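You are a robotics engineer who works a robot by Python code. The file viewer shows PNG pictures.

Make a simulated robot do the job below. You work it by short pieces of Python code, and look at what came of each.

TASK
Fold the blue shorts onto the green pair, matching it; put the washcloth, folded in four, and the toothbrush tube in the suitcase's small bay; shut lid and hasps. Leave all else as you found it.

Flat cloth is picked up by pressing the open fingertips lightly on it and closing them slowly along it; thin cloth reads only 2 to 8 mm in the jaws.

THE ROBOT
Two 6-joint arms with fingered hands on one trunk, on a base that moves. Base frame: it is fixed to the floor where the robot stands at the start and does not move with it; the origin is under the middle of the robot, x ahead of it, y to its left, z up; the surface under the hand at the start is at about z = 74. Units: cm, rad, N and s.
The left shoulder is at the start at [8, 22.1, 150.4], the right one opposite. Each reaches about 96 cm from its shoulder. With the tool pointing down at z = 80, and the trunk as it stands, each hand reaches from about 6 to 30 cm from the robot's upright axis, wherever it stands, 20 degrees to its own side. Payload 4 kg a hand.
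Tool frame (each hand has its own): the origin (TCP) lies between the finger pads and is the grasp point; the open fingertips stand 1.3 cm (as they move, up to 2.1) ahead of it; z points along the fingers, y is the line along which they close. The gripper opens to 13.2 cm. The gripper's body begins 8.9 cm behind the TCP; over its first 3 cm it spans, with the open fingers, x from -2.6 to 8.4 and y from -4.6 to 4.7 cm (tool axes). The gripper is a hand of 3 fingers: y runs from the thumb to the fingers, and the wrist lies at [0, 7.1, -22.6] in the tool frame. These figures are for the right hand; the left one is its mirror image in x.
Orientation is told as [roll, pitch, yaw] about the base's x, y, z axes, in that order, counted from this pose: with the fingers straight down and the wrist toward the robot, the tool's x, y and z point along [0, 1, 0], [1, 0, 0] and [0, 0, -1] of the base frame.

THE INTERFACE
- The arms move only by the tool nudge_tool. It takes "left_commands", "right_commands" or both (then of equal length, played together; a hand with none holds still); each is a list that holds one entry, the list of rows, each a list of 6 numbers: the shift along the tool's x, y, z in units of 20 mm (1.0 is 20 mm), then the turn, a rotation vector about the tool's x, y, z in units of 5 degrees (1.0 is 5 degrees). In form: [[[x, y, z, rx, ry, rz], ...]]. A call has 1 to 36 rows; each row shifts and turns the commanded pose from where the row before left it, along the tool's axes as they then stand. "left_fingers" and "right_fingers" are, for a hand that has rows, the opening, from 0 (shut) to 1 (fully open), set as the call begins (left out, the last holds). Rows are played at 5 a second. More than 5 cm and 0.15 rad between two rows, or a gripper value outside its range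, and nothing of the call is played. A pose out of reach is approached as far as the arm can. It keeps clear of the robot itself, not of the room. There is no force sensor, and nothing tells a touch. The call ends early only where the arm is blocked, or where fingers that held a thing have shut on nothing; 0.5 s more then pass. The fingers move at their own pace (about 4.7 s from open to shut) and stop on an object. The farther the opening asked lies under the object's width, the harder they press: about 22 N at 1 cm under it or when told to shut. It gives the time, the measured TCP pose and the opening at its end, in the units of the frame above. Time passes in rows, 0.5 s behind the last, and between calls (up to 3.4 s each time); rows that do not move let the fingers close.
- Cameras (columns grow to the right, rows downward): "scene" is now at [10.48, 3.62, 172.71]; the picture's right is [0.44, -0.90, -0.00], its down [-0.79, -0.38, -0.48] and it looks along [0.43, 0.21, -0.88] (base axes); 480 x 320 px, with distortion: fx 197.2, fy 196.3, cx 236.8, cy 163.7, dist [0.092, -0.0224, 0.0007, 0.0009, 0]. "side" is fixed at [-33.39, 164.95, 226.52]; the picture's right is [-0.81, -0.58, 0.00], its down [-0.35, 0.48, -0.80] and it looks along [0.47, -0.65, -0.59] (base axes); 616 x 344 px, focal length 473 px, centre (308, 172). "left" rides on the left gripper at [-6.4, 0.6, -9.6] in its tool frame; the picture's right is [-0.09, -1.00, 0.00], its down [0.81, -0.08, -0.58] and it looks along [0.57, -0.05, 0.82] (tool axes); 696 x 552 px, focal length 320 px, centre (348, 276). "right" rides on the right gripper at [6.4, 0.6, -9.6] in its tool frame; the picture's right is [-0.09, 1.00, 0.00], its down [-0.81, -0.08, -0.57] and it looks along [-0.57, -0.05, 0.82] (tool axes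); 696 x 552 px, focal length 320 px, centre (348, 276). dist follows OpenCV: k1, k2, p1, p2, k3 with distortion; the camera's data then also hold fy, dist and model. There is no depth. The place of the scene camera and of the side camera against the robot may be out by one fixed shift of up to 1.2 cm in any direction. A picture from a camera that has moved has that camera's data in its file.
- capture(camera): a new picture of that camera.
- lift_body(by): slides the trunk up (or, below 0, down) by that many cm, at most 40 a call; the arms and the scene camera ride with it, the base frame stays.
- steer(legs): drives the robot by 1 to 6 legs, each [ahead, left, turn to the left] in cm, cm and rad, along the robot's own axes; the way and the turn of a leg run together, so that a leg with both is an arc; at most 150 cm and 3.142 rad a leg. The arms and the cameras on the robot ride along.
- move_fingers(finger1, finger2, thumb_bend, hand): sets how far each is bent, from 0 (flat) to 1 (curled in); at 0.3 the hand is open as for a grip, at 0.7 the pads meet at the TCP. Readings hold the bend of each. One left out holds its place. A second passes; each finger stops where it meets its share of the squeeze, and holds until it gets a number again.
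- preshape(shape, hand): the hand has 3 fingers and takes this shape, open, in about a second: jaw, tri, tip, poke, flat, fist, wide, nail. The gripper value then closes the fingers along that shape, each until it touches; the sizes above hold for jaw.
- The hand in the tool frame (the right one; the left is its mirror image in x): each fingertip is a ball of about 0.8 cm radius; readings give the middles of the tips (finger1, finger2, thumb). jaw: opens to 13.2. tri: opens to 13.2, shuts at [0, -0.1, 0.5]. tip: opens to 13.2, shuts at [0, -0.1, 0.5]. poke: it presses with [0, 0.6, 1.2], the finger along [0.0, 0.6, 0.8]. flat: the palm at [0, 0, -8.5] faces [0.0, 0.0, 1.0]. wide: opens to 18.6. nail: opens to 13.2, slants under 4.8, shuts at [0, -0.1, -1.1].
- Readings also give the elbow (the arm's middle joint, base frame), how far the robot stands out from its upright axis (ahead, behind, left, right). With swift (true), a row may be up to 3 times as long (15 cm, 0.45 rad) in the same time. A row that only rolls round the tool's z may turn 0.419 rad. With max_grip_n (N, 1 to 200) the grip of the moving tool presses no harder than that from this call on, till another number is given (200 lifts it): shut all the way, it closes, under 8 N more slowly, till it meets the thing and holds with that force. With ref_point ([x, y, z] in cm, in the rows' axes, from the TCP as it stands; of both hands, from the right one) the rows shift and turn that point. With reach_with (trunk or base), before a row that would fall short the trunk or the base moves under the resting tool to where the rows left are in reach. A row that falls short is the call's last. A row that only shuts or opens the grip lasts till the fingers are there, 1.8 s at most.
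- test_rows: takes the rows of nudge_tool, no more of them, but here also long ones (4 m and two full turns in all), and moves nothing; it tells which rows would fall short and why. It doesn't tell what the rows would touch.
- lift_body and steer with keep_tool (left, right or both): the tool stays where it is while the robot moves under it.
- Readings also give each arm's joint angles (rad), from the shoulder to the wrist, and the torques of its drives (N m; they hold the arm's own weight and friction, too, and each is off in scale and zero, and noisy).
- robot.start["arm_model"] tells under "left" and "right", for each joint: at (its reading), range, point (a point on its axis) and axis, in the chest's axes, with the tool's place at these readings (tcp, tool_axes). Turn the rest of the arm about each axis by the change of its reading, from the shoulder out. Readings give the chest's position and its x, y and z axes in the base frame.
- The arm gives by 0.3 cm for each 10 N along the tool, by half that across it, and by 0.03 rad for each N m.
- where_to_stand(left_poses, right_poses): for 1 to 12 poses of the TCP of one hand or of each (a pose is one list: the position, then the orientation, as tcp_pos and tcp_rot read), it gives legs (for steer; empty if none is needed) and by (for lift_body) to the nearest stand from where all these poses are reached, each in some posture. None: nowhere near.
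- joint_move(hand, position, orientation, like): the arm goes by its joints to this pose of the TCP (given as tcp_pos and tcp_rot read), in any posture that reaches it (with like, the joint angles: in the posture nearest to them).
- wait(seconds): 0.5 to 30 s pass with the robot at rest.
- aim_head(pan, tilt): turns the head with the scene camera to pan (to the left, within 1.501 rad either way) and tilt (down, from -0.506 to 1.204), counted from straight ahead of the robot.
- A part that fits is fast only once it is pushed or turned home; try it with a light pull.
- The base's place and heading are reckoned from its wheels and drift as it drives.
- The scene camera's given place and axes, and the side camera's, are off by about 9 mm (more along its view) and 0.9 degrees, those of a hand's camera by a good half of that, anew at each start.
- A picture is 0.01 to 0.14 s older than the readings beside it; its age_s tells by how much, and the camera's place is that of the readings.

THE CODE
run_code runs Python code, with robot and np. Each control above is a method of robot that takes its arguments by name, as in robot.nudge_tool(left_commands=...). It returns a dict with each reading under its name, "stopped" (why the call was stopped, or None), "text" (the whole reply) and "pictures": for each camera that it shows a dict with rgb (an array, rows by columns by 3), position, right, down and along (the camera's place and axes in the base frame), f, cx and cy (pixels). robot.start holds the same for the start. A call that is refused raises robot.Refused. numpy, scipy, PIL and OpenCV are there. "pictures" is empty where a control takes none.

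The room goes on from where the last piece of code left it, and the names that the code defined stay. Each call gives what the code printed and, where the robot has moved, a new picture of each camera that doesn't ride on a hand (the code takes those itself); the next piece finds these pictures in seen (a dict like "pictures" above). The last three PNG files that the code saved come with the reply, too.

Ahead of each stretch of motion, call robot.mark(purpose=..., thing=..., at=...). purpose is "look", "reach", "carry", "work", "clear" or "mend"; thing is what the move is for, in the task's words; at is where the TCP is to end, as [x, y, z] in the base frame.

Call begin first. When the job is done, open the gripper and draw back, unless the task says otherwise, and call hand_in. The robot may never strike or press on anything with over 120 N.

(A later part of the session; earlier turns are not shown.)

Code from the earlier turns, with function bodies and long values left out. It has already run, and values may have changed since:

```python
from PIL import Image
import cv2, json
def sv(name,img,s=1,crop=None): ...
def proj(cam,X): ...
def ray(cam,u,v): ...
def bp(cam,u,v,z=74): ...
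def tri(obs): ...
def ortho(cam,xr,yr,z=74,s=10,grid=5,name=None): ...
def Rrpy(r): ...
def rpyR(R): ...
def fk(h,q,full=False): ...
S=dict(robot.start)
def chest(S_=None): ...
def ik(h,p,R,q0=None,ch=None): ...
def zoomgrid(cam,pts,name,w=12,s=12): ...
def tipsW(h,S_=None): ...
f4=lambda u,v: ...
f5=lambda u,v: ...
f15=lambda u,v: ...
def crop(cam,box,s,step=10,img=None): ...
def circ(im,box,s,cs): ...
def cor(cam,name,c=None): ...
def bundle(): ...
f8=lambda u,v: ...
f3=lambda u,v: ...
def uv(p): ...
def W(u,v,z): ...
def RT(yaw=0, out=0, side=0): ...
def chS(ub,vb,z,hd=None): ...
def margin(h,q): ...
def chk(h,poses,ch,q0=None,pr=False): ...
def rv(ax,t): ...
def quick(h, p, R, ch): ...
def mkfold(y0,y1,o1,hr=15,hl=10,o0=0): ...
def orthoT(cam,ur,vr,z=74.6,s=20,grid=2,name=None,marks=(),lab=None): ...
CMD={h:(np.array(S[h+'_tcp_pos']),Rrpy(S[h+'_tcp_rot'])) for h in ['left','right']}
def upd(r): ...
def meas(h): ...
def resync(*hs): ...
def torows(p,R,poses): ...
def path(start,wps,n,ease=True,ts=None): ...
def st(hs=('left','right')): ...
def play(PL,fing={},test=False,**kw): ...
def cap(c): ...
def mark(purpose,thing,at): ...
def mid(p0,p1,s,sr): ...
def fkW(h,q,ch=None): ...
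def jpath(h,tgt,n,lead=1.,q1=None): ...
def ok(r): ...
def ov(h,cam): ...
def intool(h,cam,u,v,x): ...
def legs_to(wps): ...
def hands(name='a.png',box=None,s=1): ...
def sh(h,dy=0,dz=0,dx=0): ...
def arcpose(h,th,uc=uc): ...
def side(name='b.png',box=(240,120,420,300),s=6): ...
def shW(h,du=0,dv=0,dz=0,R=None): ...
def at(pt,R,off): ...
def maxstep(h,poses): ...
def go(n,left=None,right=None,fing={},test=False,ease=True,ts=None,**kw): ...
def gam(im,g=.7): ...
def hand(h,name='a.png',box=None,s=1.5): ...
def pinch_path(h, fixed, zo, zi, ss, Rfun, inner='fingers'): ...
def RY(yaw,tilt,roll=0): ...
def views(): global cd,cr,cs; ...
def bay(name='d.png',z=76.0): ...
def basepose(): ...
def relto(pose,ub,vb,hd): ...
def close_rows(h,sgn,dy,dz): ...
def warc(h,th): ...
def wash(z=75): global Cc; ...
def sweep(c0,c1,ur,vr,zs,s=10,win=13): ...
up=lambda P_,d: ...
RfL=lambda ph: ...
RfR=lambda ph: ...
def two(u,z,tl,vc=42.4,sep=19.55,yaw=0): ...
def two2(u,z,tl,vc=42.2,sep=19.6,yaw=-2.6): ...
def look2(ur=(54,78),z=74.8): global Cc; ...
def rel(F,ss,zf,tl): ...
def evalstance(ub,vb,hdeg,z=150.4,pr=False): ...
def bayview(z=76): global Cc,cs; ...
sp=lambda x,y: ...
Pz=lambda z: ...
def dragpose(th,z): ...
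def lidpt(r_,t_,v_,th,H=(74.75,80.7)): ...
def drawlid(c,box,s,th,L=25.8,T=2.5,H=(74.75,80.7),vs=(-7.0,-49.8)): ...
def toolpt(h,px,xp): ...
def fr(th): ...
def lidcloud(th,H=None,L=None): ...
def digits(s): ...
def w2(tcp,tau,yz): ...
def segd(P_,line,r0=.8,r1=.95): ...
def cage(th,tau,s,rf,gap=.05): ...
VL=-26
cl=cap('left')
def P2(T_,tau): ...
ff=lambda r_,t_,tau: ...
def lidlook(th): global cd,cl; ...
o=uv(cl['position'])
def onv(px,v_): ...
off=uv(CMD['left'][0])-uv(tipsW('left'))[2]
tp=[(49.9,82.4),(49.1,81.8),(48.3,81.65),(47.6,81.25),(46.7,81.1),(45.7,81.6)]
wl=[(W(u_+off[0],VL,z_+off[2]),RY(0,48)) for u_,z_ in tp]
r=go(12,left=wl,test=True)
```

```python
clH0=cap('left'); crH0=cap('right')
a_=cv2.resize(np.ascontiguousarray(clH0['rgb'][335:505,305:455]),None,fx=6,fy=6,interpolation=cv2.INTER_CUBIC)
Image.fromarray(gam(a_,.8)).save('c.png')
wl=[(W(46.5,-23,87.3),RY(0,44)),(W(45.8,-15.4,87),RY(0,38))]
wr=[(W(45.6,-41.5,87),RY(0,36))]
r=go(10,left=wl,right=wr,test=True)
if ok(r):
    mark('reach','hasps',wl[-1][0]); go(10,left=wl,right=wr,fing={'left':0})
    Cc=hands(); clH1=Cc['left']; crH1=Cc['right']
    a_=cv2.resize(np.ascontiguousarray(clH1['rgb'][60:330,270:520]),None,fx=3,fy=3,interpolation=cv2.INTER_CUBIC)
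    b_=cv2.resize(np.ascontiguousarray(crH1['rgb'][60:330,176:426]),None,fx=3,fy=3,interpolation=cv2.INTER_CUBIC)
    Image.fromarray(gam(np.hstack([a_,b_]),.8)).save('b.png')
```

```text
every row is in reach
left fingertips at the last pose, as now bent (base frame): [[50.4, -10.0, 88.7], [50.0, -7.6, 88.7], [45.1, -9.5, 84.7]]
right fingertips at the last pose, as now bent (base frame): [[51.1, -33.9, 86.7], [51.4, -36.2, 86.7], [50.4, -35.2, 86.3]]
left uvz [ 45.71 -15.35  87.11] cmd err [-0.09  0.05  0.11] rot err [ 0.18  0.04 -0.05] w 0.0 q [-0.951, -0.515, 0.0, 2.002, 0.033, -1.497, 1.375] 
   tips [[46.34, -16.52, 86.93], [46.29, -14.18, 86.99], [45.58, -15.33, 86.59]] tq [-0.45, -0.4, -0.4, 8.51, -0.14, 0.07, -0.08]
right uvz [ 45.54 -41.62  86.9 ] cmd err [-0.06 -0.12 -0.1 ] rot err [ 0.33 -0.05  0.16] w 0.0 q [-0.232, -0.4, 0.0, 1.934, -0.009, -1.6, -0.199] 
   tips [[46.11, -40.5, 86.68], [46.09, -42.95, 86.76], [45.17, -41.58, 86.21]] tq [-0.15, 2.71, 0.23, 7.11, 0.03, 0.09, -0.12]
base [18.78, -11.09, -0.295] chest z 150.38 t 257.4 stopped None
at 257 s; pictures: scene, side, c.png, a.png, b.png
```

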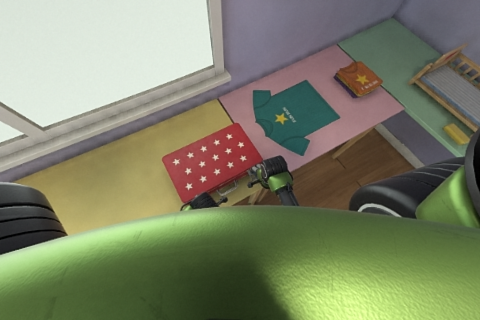

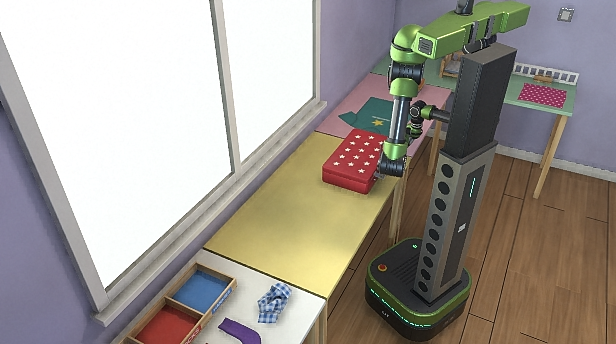

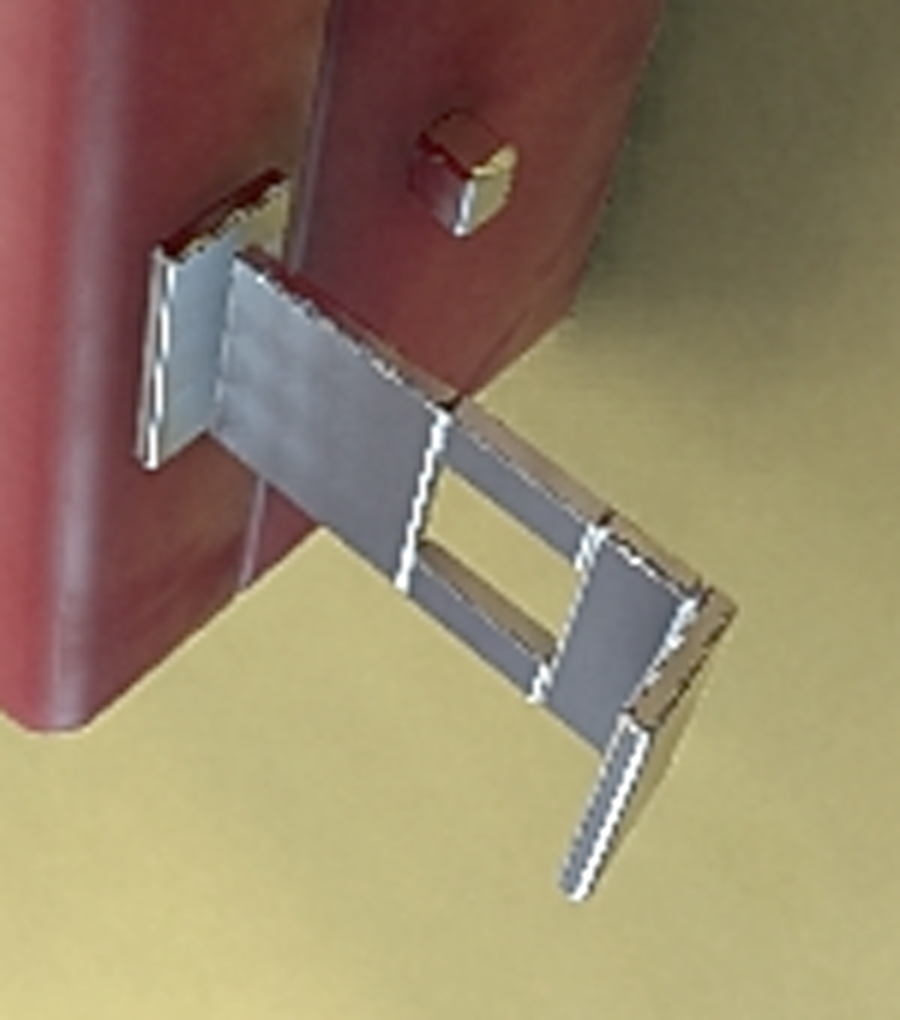

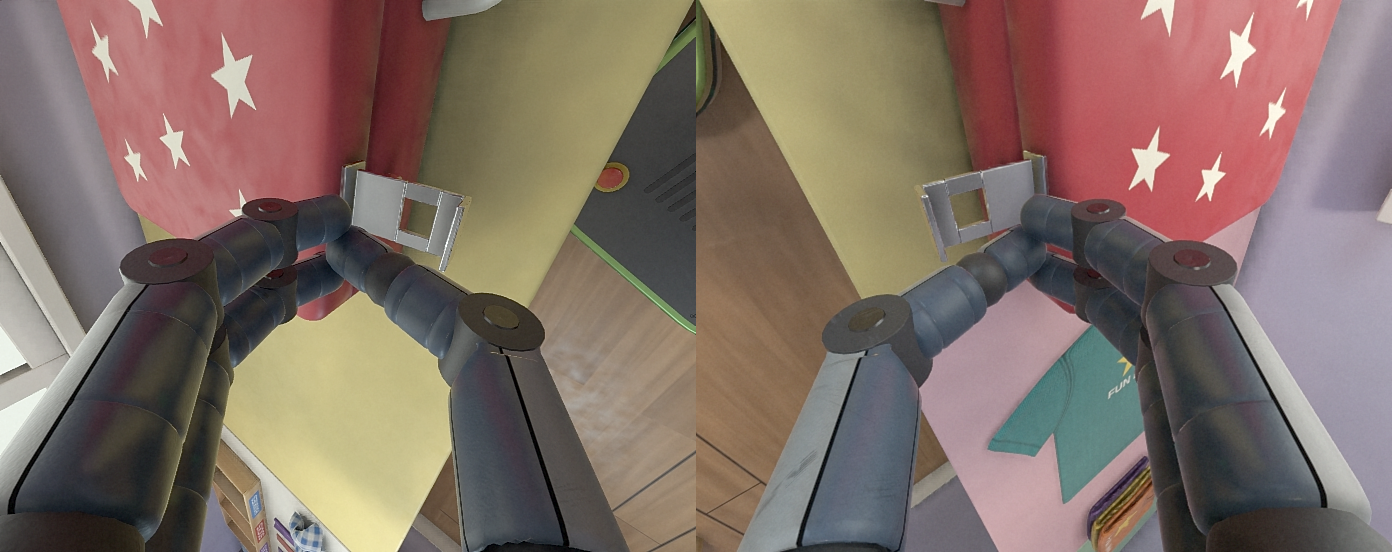

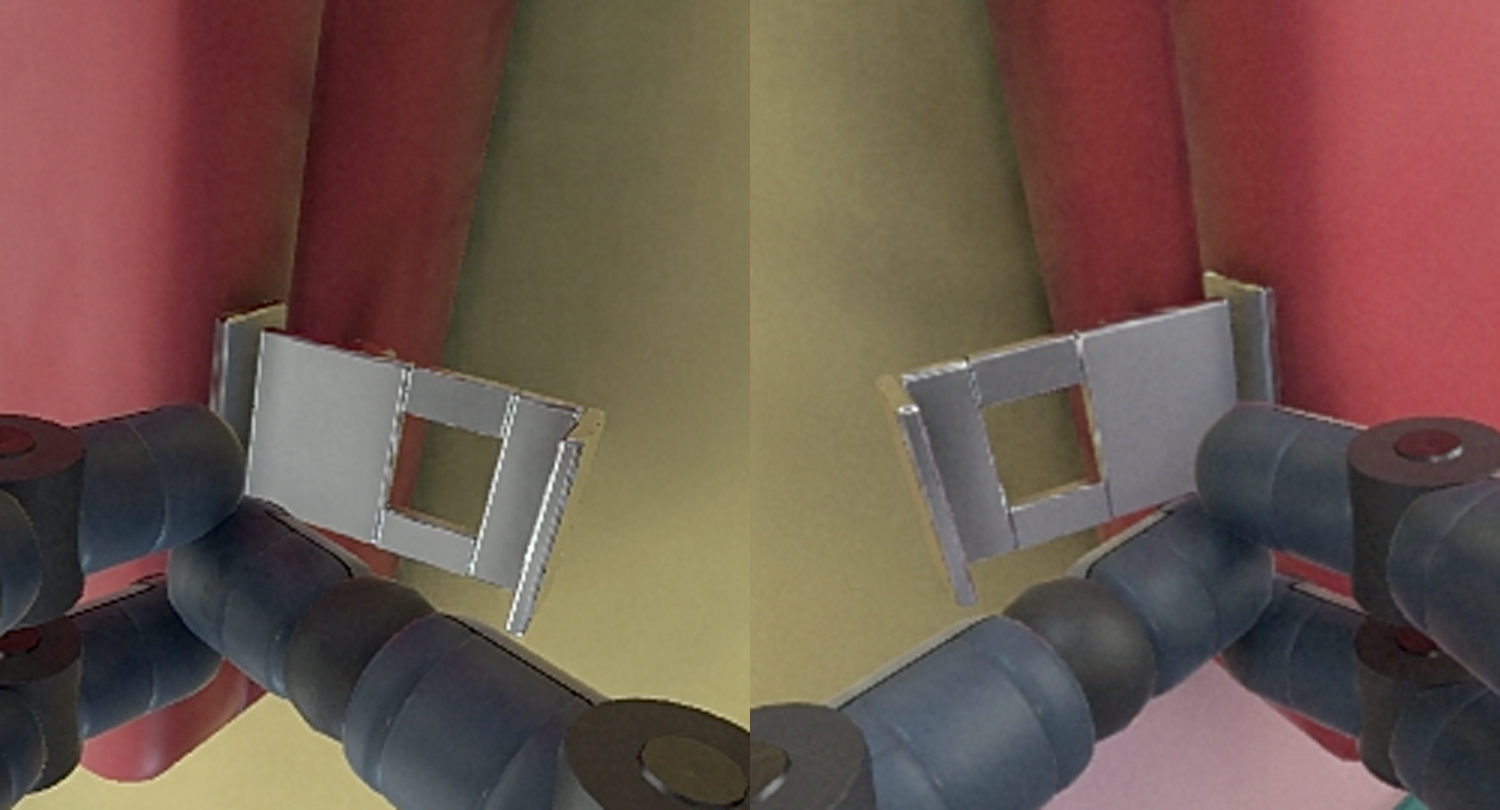

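```python
A=lambda x,y:(305+x/6-.5+.083,335+y/6-.5+.083); B=lambda x,y:(270+x/3-.33,60+y/3-.33)
F={'root R':((236,262),(264,333)),'slot1 R':((443,413),(408,369)),'slot1 L':((402,588),(379,543)),'slot2 R':((596,532),(514,397)),'slot2 L':((536,700),(473,573)),'tab top R':((632,722),(572,443)),'tab top L':((575,898),(515,633)),'end R':((695,600),(580,412)),'mount top R':((165,258),(224,322)),'mount low R':((285,178),(284,305))}
HP={}
for k,(p0_,p1_) in F.items():
    X,e=tri([(clH0,*A(*p0_)),(clH1,*B(*p1_))]); HP[k]=uv(X); print(k,uv(X),e)
Br=lambda x,y:(176+(x-750)/3-.33,60+y/3-.33)
for k,p_,ref in [('root',(1226,302),'root R'),('slot1 L',(1079,339),'slot1 R'),('slot1 R',(1111,515),'slot1 R'),('slot2 L',(968,364),'slot2 R'),('slot2 R',(1016,548),'slot2 R'),('tab L',(908,410),'tab top R'),('tab R',(965,603),'tab top R')]:
    print('right hasp',k,uv(bp(crH1,*Br(*p_),HP[ref][2])))
for px in [(470,178),(512,148),(462,232),(500,200)]:
    d=uv(ray(clH0,*A(*px))); o=uv(clH0['position']); print('stud',[ (o+d*(v_-o[1])/d[1]).round(2) for v_ in (-15.8,-14.9)])
```

```text
root R [ 48.2  -16.67  82.57] [array([-0.2, -0.1]), array([0.2, 0. ])]
slot1 R [ 45.86 -16.68  82.19] [array([-0.2, -0.1]), array([0.3, 0.1])]
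slot1 L [ 45.79 -13.83  82.22] [array([0.2, 0.1]), array([-0.2, -0.1])]
slot2 R [ 44.27 -16.68  82.  ] [array([-0.4, -0.2]), array([0.5, 0.1])]
slot2 L [ 44.22 -13.88  82.04] [array([0.4, 0.2]), array([-0.5, -0.1])]
tab top R [ 43.06 -16.7   83.  ] [array([0.1, 0.1]), array([-0.1, -0. ])]
tab top L [ 42.98 -13.81  83.04] [array([-0.8, -0.5]), array([1. , 0.3])]
end R [ 43.36 -16.7   81.83] [array([-0.6, -0.4]), array([0.7, 0.2])]
mount top R [ 48.55 -16.86  83.16] [array([-0.1, -0. ]), array([0.1, 0. ])]
mount low R [ 48.52 -16.87  81.64] [array([0.1, 0. ]), array([-0.1, -0. ])]
right hasp root [ 48.31 -39.87  82.57]
right hasp slot1 L [ 45.96 -39.9   82.19]
right hasp slot1 R [ 45.9  -42.75  82.19]
right hasp slot2 L [ 44.33 -39.87  82.  ]
right hasp slot2 R [ 44.3  -42.79  82.  ]
right hasp tab L [ 43.11 -39.9   83.  ]
right hasp tab R [ 43.05 -42.79  83.  ]
stud [array([ 47.86, -15.8 ,  79.43]), array([ 48.27, -14.9 ,  78.77])]
stud [array([ 47.85, -15.8 ,  78.76]), array([ 48.26, -14.9 ,  78.08])]
stud [array([ 47.44, -15.8 ,  80.01]), array([ 47.83, -14.9 ,  79.39])]
stud [array([ 47.47, -15.8 ,  79.39]), array([ 47.85, -14.9 ,  78.73])]
at 257 s; pictures: none, as the robot has not moved
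```

```python
HH=np.array([48.3,82.45]); HV={'left':-15.27,'right':-41.33}
def hasp_pose(h,al,rf,gap=0):
    tw=uv(tipsW(h)); c=uv(CMD[h][0]); fo=(tw[0]+tw[1])/2-c; to=tw[2]-c
    e=np.array([-np.cos(np.radians(al)),-np.sin(np.radians(al))]); n=np.array([-np.sin(np.radians(al)),np.cos(np.radians(al))])
    dlt=(to-fo)[[0,2]]; hgt=.13+.8+gap+max(0,-dlt@n)
    f=HH+rf*e+hgt*n
    return (W(f[0]-fo[0],HV[h]-fo[1],f[1]-fo[2]),CMD[h][1]),f,(f+dlt-HH)@e
PL={}
for h in HV:
    w=[]
    for al,rf,g in [(9,1.5,.5),(20,1.6,0),(35,2.0,0),(50,2.4,0),(65,2.8,0),(78,3.05,0),(89,3.1,0)]:
        P_,f,rt=hasp_pose(h,al,rf,g); w.append(P_); print(h,al,f.round(2),round(rt,2))
    PL[h]=w
r=go(16,left=PL['left'],right=PL['right'],test=True)
def haspview():
    global Cc
    Cc=hands()
    a_=cv2.resize(np.ascontiguousarray(Cc['left']['rgb'][110:330,220:440]),None,fx=3.4,fy=3.4,interpolation=cv2.INTER_CUBIC)
    b_=cv2.resize(np.ascontiguousarray(Cc['right']['rgb'][110:330,256:476]),None,fx=3.4,fy=3.4,interpolation=cv2.INTER_CUBIC)
    Image.fromarray(gam(np.hstack([a_,b_]),.8)).save('b.png')
if ok(r):
    mark('work','hasps',PL['right'][-1][0]); go(16,left=PL['left'],right=PL['right']); haspview()
```

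```text
left 9 [46.56 83.87] 2.28
left 20 [46.45 82.86] 2.42
left 35 [46.13 82.06] 2.81
left 50 [46.04 81.21] 3.15
left 65 [46.27 80.31] 3.44
left 78 [46.76 79.66] 3.56
left 89 [47.32 79.37] 3.48
right 9 [46.54 83.98] 2.5
right 20 [46.42 82.93] 2.65
right 35 [46.13 82.06] 3.06
right 50 [46.04 81.21] 3.39
right 65 [46.27 80.31] 3.66
right 78 [46.76 79.66] 3.74
right 89 [47.32 79.37] 3.63
every row is in reach
left fingertips at the last pose, as now bent (base frame): [[49.1, -10.1, 79.4], [48.8, -7.7, 79.4], [48.2, -9.0, 79.0]]
right fingertips at the last pose, as now bent (base frame): [[52.2, -33.3, 79.3], [52.6, -35.7, 79.3], [51.6, -34.6, 79.0]]
left uvz [ 46.56 -15.23  79.55] cmd err [-0.24  0.09  0.14] rot err [ 0.25 -0.18 -0.02] w 0.0 q [-0.904, -0.454, 0.0, 1.737, 0.031, -1.293, 1.323] 
   tips [[47.19, -16.4, 79.37], [47.14, -14.06, 79.43], [46.43, -15.2, 79.03]] tq [0.24, 0.84, -0.93, 7.51, -0.93, 0.21, 0.0]
right uvz [ 46.61 -41.19  79.63] cmd err [-0.2  -0.08 -0.02] rot err [ 0.35 -0.17  0.04] w 0.0 q [-0.26, -0.326, 0.0, 1.663, -0.007, -1.401, -0.169] 
   tips [[47.05, -40.01, 79.36], [47.02, -42.4, 79.42], [46.24, -41.15, 78.94]] tq [-0.3, 4.65, 0.03, 7.54, 0.17, 0.46, -0.24]
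base [18.77, -11.09, -0.295] chest z 150.38 t 261.0 stopped None
at 261 s; pictures: scene, side, a.png, b.png
```

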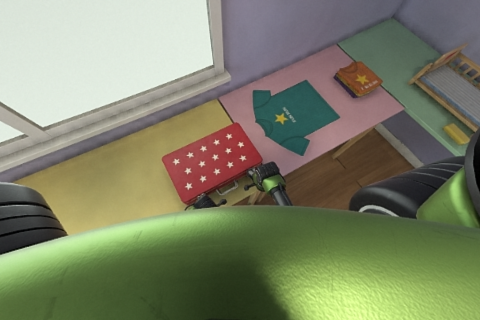

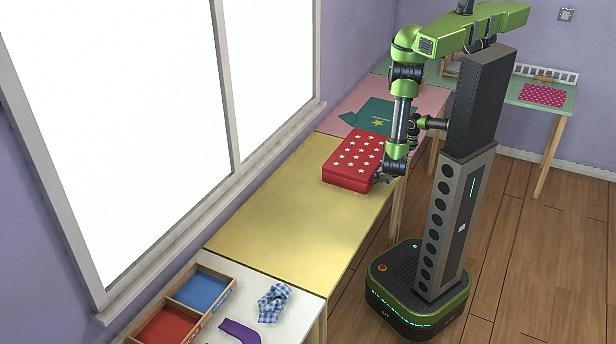

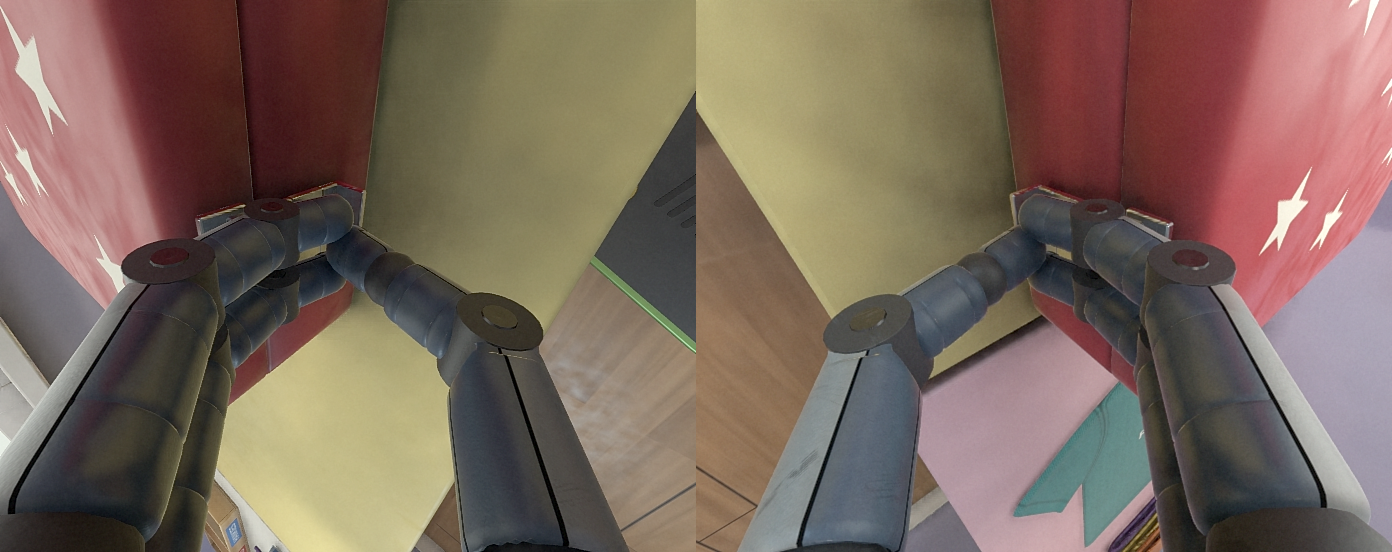

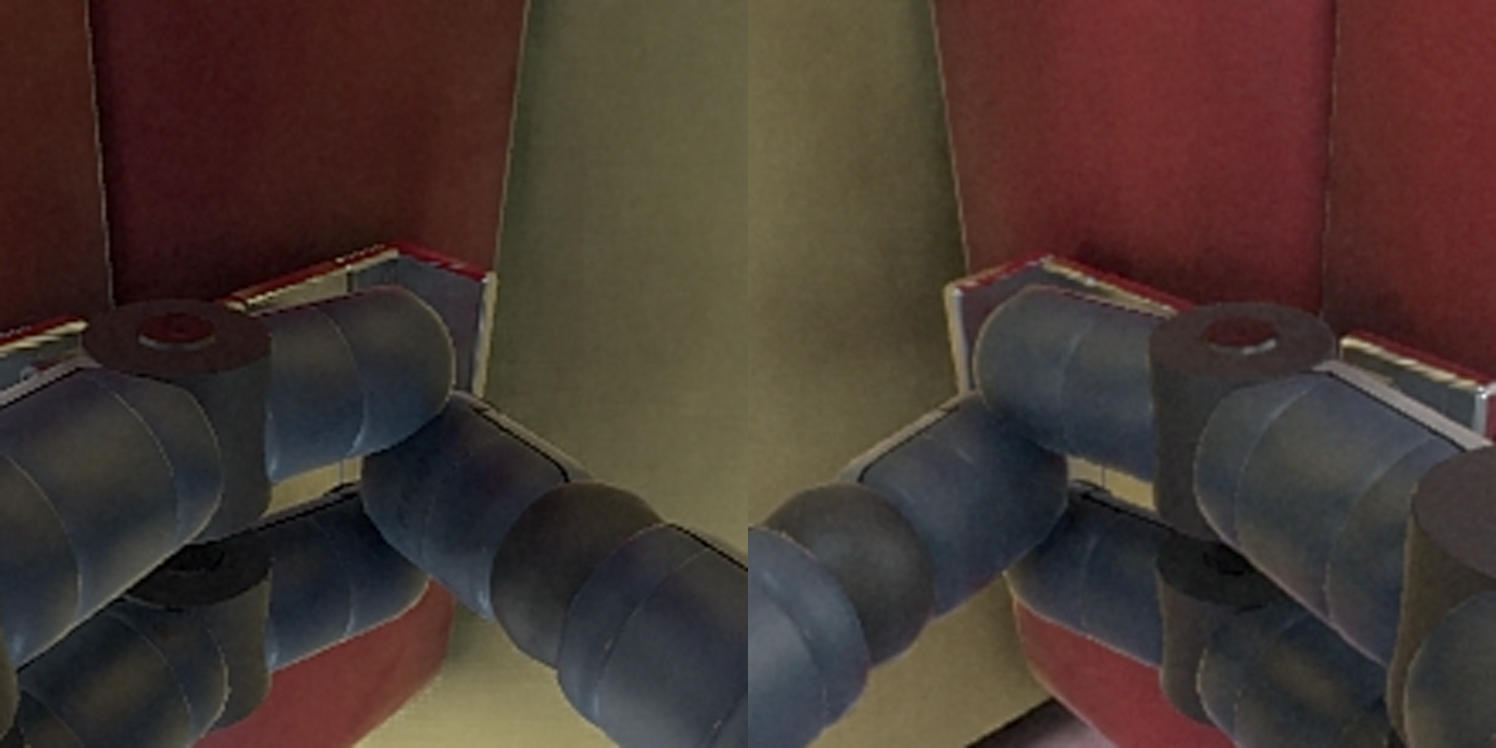

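```python
def atv(c,px,v_):
    o=uv(c['position']); d=uv(ray(c,*px)); return o+d*(v_-o[1])/d[1]
Lz=lambda x,y:(220+(x+.5)/3.4-.5,110+(y+.5)/3.4-.5); Rz=lambda x,y:(256+(x-748+.5)/3.4-.5,110+(y+.5)/3.4-.5)
for nm,px in dict(end=(395,256),tab=(487,281),slot2=(349,272),edge=(250,305)).items(): print('L',nm,atv(Cc['left'],Lz(*px),-16.7))
print('L mount low',atv(Cc['left'],Lz(84,328),-16.87),' mount top',atv(Cc['left'],(200,222),-16.87))
for nm,px in dict(end=(1048,266),tab=(957,291),edge=(1160,308)).items(): print('R',nm,atv(Cc['right'],Rz(*px),-39.88))
print('R mount low',atv(Cc['right'],Rz(1343,343),-39.7),' mount top',atv(Cc['right'],Rz(1482,392),-39.7))
print('R mount before',atv(crH1,Br(1207,274),-39.7),atv(crH1,Br(1268,291),-39.7))
print(S['left_fingertips'],S['right_fingertips'])
```

```text
L end [ 48.22 -16.7   77.62]
L tab [ 47.06 -16.7   77.41]
L slot2 [ 48.23 -16.7   78.42]
L edge [ 48.26 -16.7   79.9 ]
L mount low [ 48.55 -16.87  81.69]  mount top [ 48.47 -16.87  83.23]
R end [ 48.26 -39.88  77.55]
R tab [ 47.08 -39.88  77.38]
R edge [ 48.32 -39.88  79.53]
R mount low [ 48.64 -39.7   81.78]  mount top [ 48.68 -39.7   83.26]
R mount before [ 48.69 -39.7   81.49] [ 48.71 -39.7   83.14]
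[[-1.17, 0.39, 0.53], [1.17, 0.38, 0.46], [0.02, -0.42, 0.33]] [[1.17, 0.19, 0.48], [-1.21, 0.21, 0.4], [0.03, -0.71, 0.34]]
at 261 s; pictures: none, as the robot has not moved
```

```python
L0=CMD['left']; Rr0=CMD['right']
du=lambda P_,d,dz=0:(P_[0]+W(d,0,dz),P_[1])
PLf=[du(L0,.2),du(L0,.2),du(L0,-.3),du(L0,-.8),du(L0,-1.5,.2),du(L0,-2.3,.8),du(L0,-2.9,1.6),du(L0,-3.2,2.4)]
PR=[du(Rr0,-.1),du(Rr0,-.1),du(Rr0,.2),du(Rr0,.2),du(Rr0,-.4),du(Rr0,-1.4,.2),du(Rr0,-2.5,1.1),du(Rr0,-3.2,2.4)]
r=play({'left':PLf,'right':PR},test=True)
if ok(r):
    mark('work','hasps',Rr0[0]); play({'left':PLf,'right':PR})
    Cc=hands()
    a_=cv2.resize(np.ascontiguousarray(Cc['left']['rgb'][70:270,190:390]),None,fx=3.7,fy=3.7,interpolation=cv2.INTER_CUBIC)
    b_=cv2.resize(np.ascontiguousarray(Cc['right']['rgb'][70:270,306:506]),None,fx=3.7,fy=3.7,interpolation=cv2.INTER_CUBIC)
    Image.fromarray(gam(np.hstack([a_,b_]),.75)).save('b.png')
```

```text
every row is in reach
left fingertips at the last pose, as now bent (base frame): [[46.0, -10.5, 81.8], [45.7, -8.1, 81.8], [45.1, -9.4, 81.4]]
right fingertips at the last pose, as now bent (base frame): [[49.0, -33.7, 81.7], [49.3, -36.1, 81.7], [48.4, -35.0, 81.3]]
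left uvz [ 43.5  -15.37  81.93] cmd err [-0.1  -0.05  0.12] rot err [ 0.13  0.03 -0.09] w 0.0 q [-1.068, -0.485, 0.0, 1.829, 0.035, -1.349, 1.489] 
   tips [[44.14, -16.54, 81.75], [44.09, -14.2, 81.8], [43.38, -15.35, 81.41]] tq [-0.09, -0.11, -0.26, 8.1, -0.08, 0.01, 0.13]
right uvz [ 43.56 -41.16  81.89] cmd err [-0.05 -0.05 -0.16] rot err [ 0.33 -0.05  0.16] w 0.0 q [-0.236, -0.422, 0.0, 1.799, -0.009, -1.443, -0.194] 
   tips [[43.99, -39.98, 81.62], [44.1, -42.42, 81.63], [43.18, -41.12, 81.2]] tq [0.45, 1.86, -0.08, 7.01, -0.1, 0.09, -0.12]
base [18.78, -11.09, -0.295] chest z 150.38 t 263.9 stopped None
at 264 s; pictures: scene, side, a.png, b.png
```

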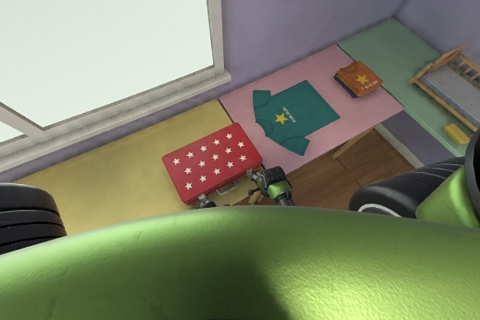

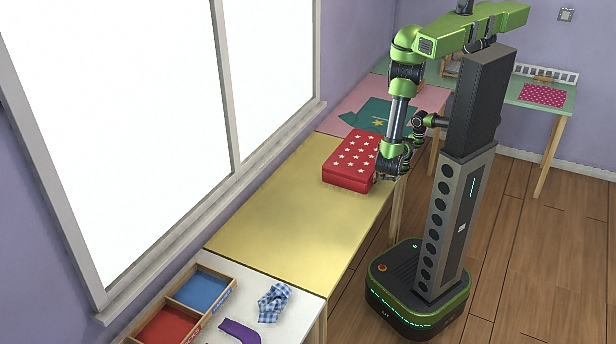

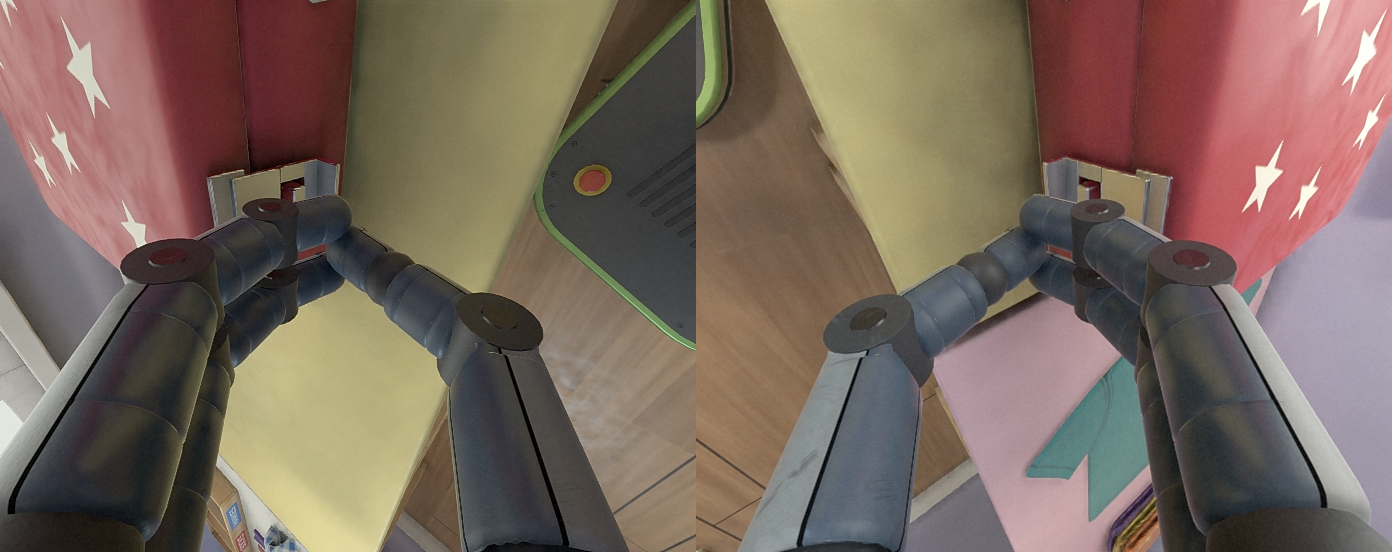

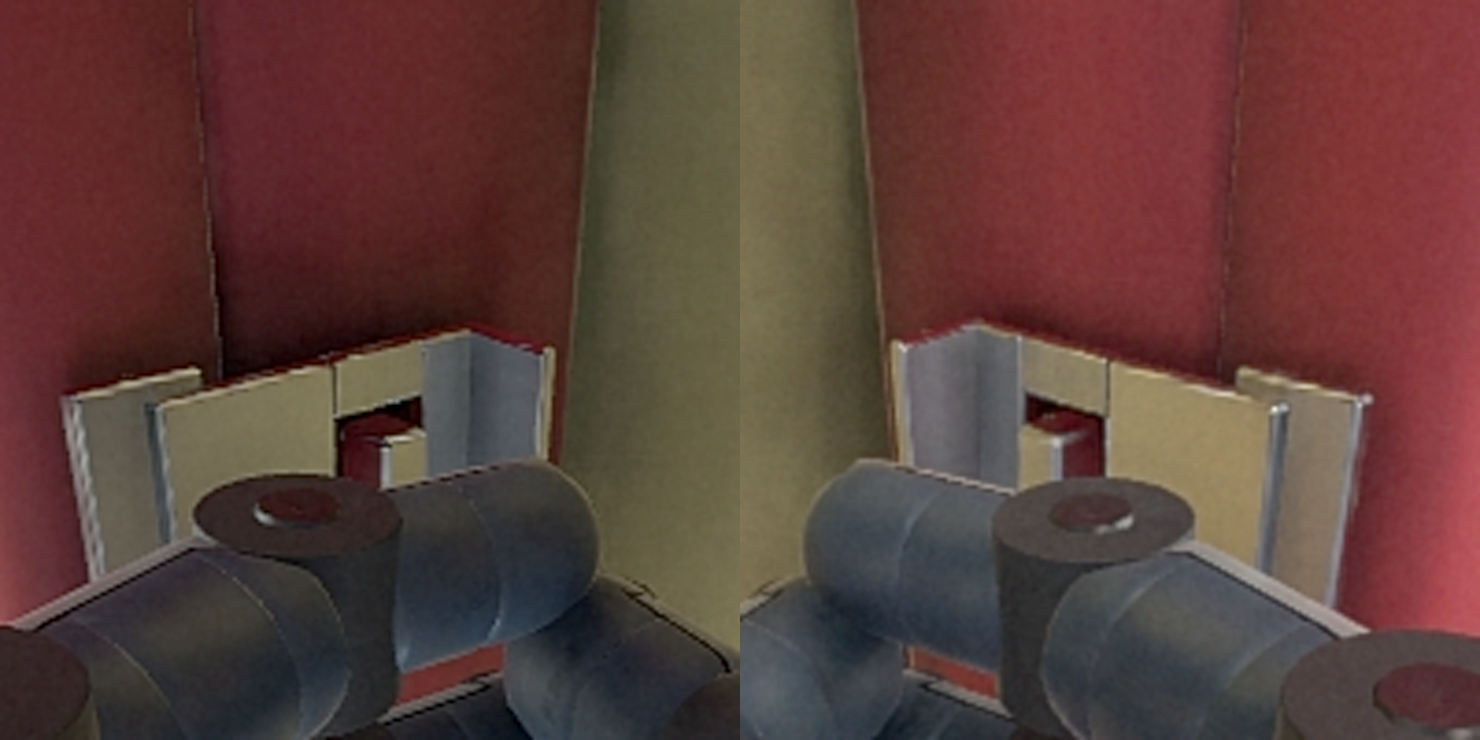

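```python
Lz=lambda x,y:(190+(x+.5)/3.7-.5,70+(y+.5)/3.7-.5); Rz=lambda x,y:(306+(x-740+.5)/3.7-.5,70+(y+.5)/3.7-.5)
for nm,px in dict(root=(163,408),slot1=(334,364),end=(469,333),tab=(545,353)).items(): print('L',nm,atv(Cc['left'],Lz(*px),-16.7))
for nm,px in dict(root=(1272,407),slot1=(1108,363),end=(980,329),tab=(903,350)).items(): print('R',nm,atv(Cc['right'],Rz(*px),-39.88))
wl=[(W(42.5,-15.5,88),RY(0,32)),(W(41,-15.5,94),RY(0,28))]
wr=[(W(42.5,-40.5,88),RY(0,32)),(W(41,-39.5,94),RY(0,28))]
r=go(12,left=wl,right=wr,test=True)
```

```text
L root [ 48.34 -16.7   82.41]
L slot1 [ 48.37 -16.7   79.98]
L end [ 48.29 -16.7   77.68]
L tab [ 47.12 -16.7   77.52]
R root [ 48.59 -39.88  82.33]
R slot1 [ 48.57 -39.88  79.86]
R end [ 48.55 -39.88  77.45]
R tab [ 47.32 -39.88  77.35]
every row is in reach
left fingertips at the last pose, as now bent (base frame): [[43.4, -11.1, 93.9], [43.1, -8.7, 93.9], [42.4, -10.0, 93.7]]
right fingertips at the last pose, as now bent (base frame): [[46.1, -32.5, 93.5], [46.5, -34.9, 93.6], [45.5, -33.8, 93.3]]
at 264 s; pictures: scene, side
```

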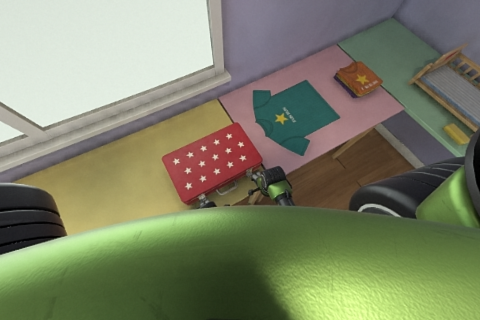

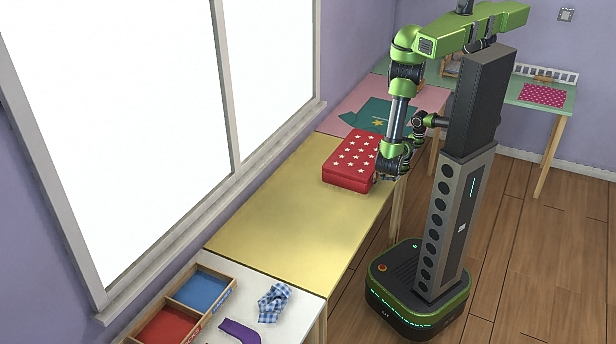

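```python
mark('clear','suitcase',wr[-1][0]); go(16,left=wl,right=wr,fing={'left':9,'right':9})
Cc=hands()
cd=cap('side'); Image.fromarray(cv2.resize(cd['rgb'],None,fx=2.2,fy=2.2,interpolation=cv2.INTER_CUBIC)).save('b.png')
c0=robot.start['pictures']['side']['rgb']; Image.fromarray(cv2.resize(np.ascontiguousarray(c0),None,fx=2.2,fy=2.2,interpolation=cv2.INTER_CUBIC)).save('c.png')
```

```text
left uvz [ 40.95 -15.59  94.14] cmd err [-0.05 -0.09  0.14] rot err [ 0.11 -0.06  0.03] w 9.13 q [-0.995, -0.529, 0.0, 2.248, 0.208, -1.747, 1.459] 
   tips [[45.99, -16.85, 96.03], [45.86, -14.39, 96.08], [36.38, -15.59, 91.26]] tq [-0.85, 0.5, -0.45, 8.26, -0.01, -0.1, 0.0]
right uvz [ 40.97 -39.59  93.89] cmd err [-0.03 -0.09 -0.11] rot err [ 0.23 -0.16 -0.09] w 8.99 q [-0.316, -0.457, 0.0, 2.197, -0.021, -1.946, -0.117] 
   tips [[45.84, -38.35, 95.92], [45.97, -40.86, 95.82], [36.38, -39.63, 90.99]] tq [-0.22, 1.2, 0.11, 6.78, -0.03, -0.08, -0.09]
base [18.78, -11.09, -0.295] chest z 150.38 t 267.5 stopped None
at 267 s; pictures: scene, side, a.png, b.png, c.png
```

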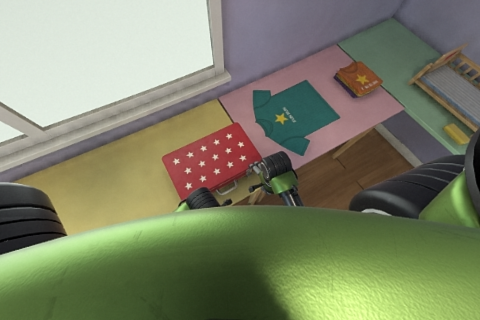

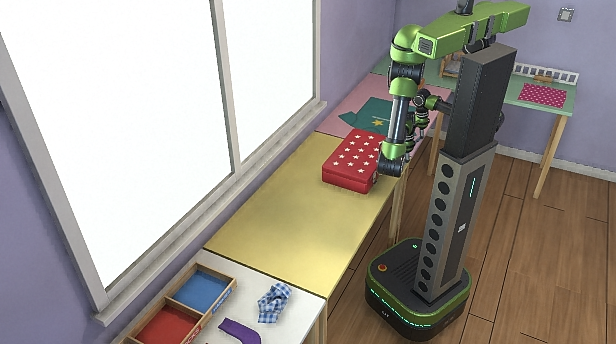

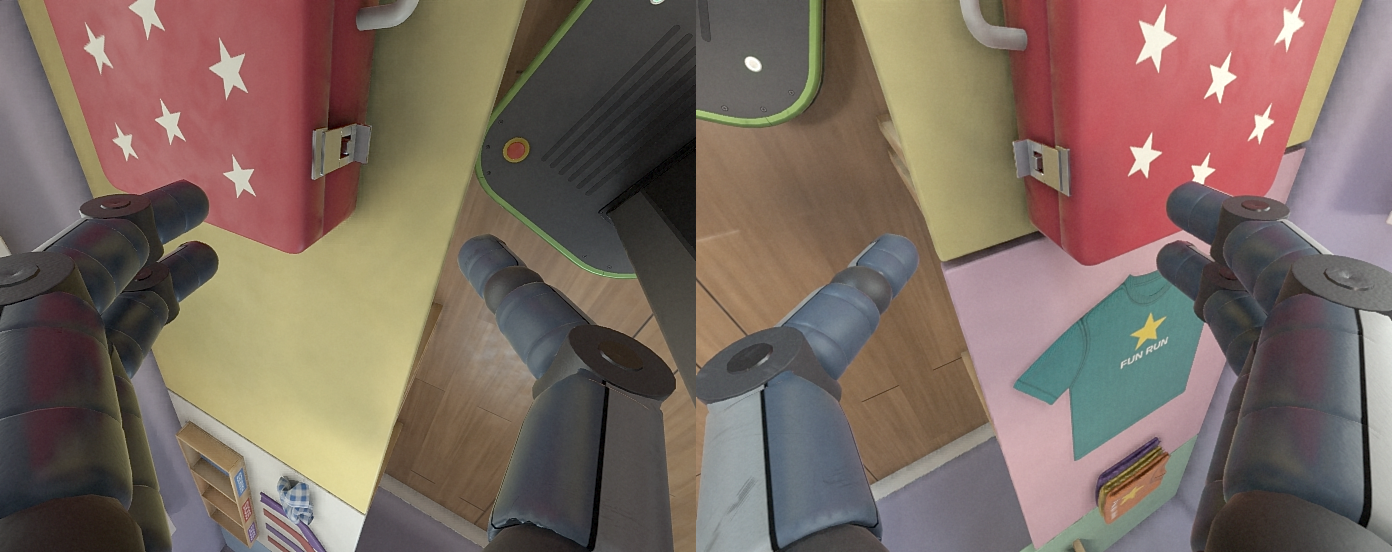

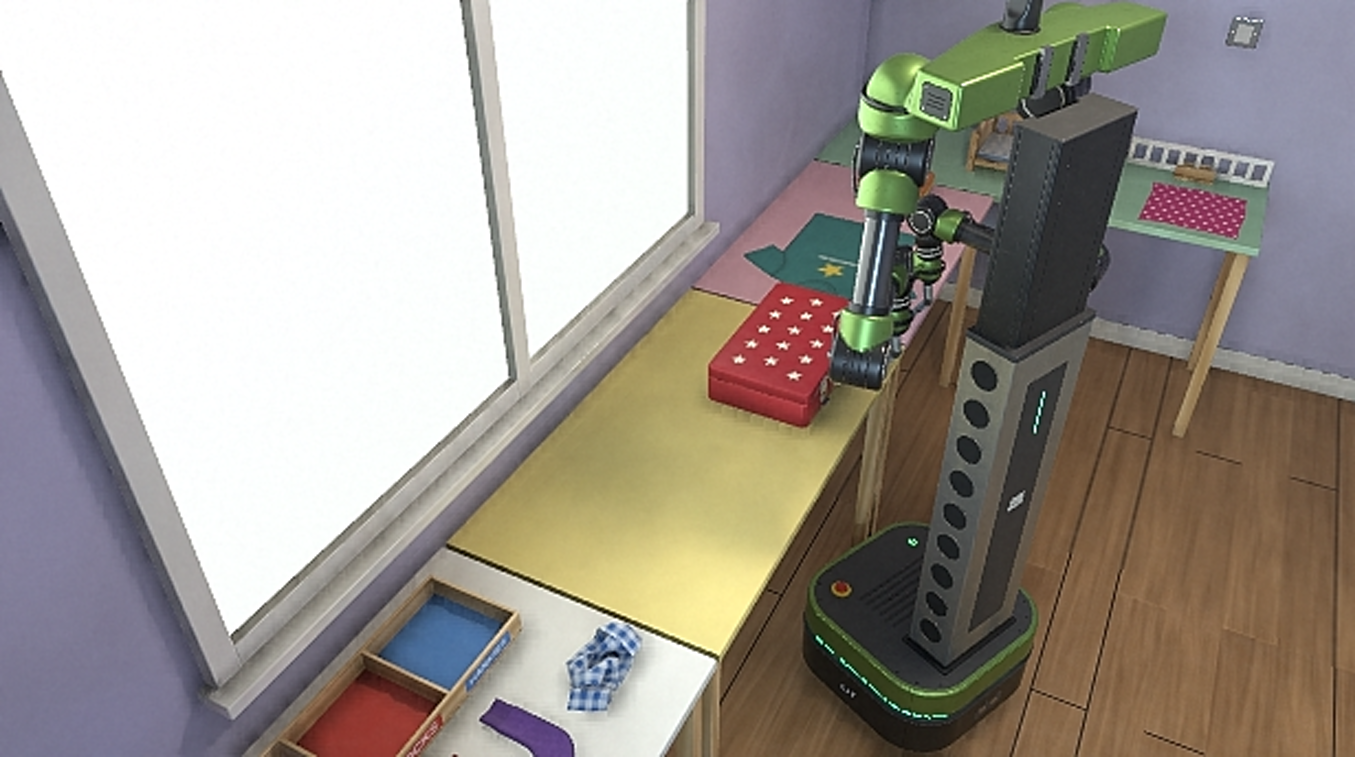

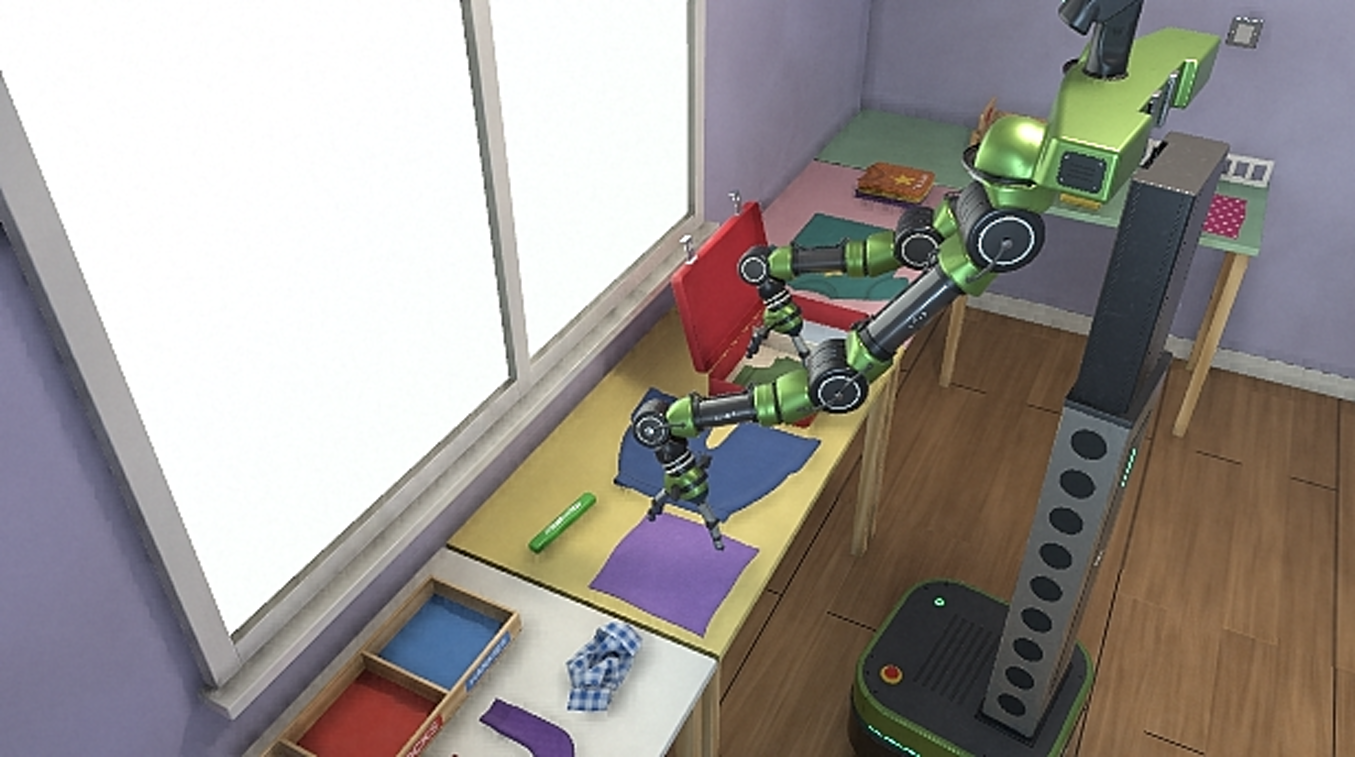

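Request:
hand_in()

```text
Handed in.
```

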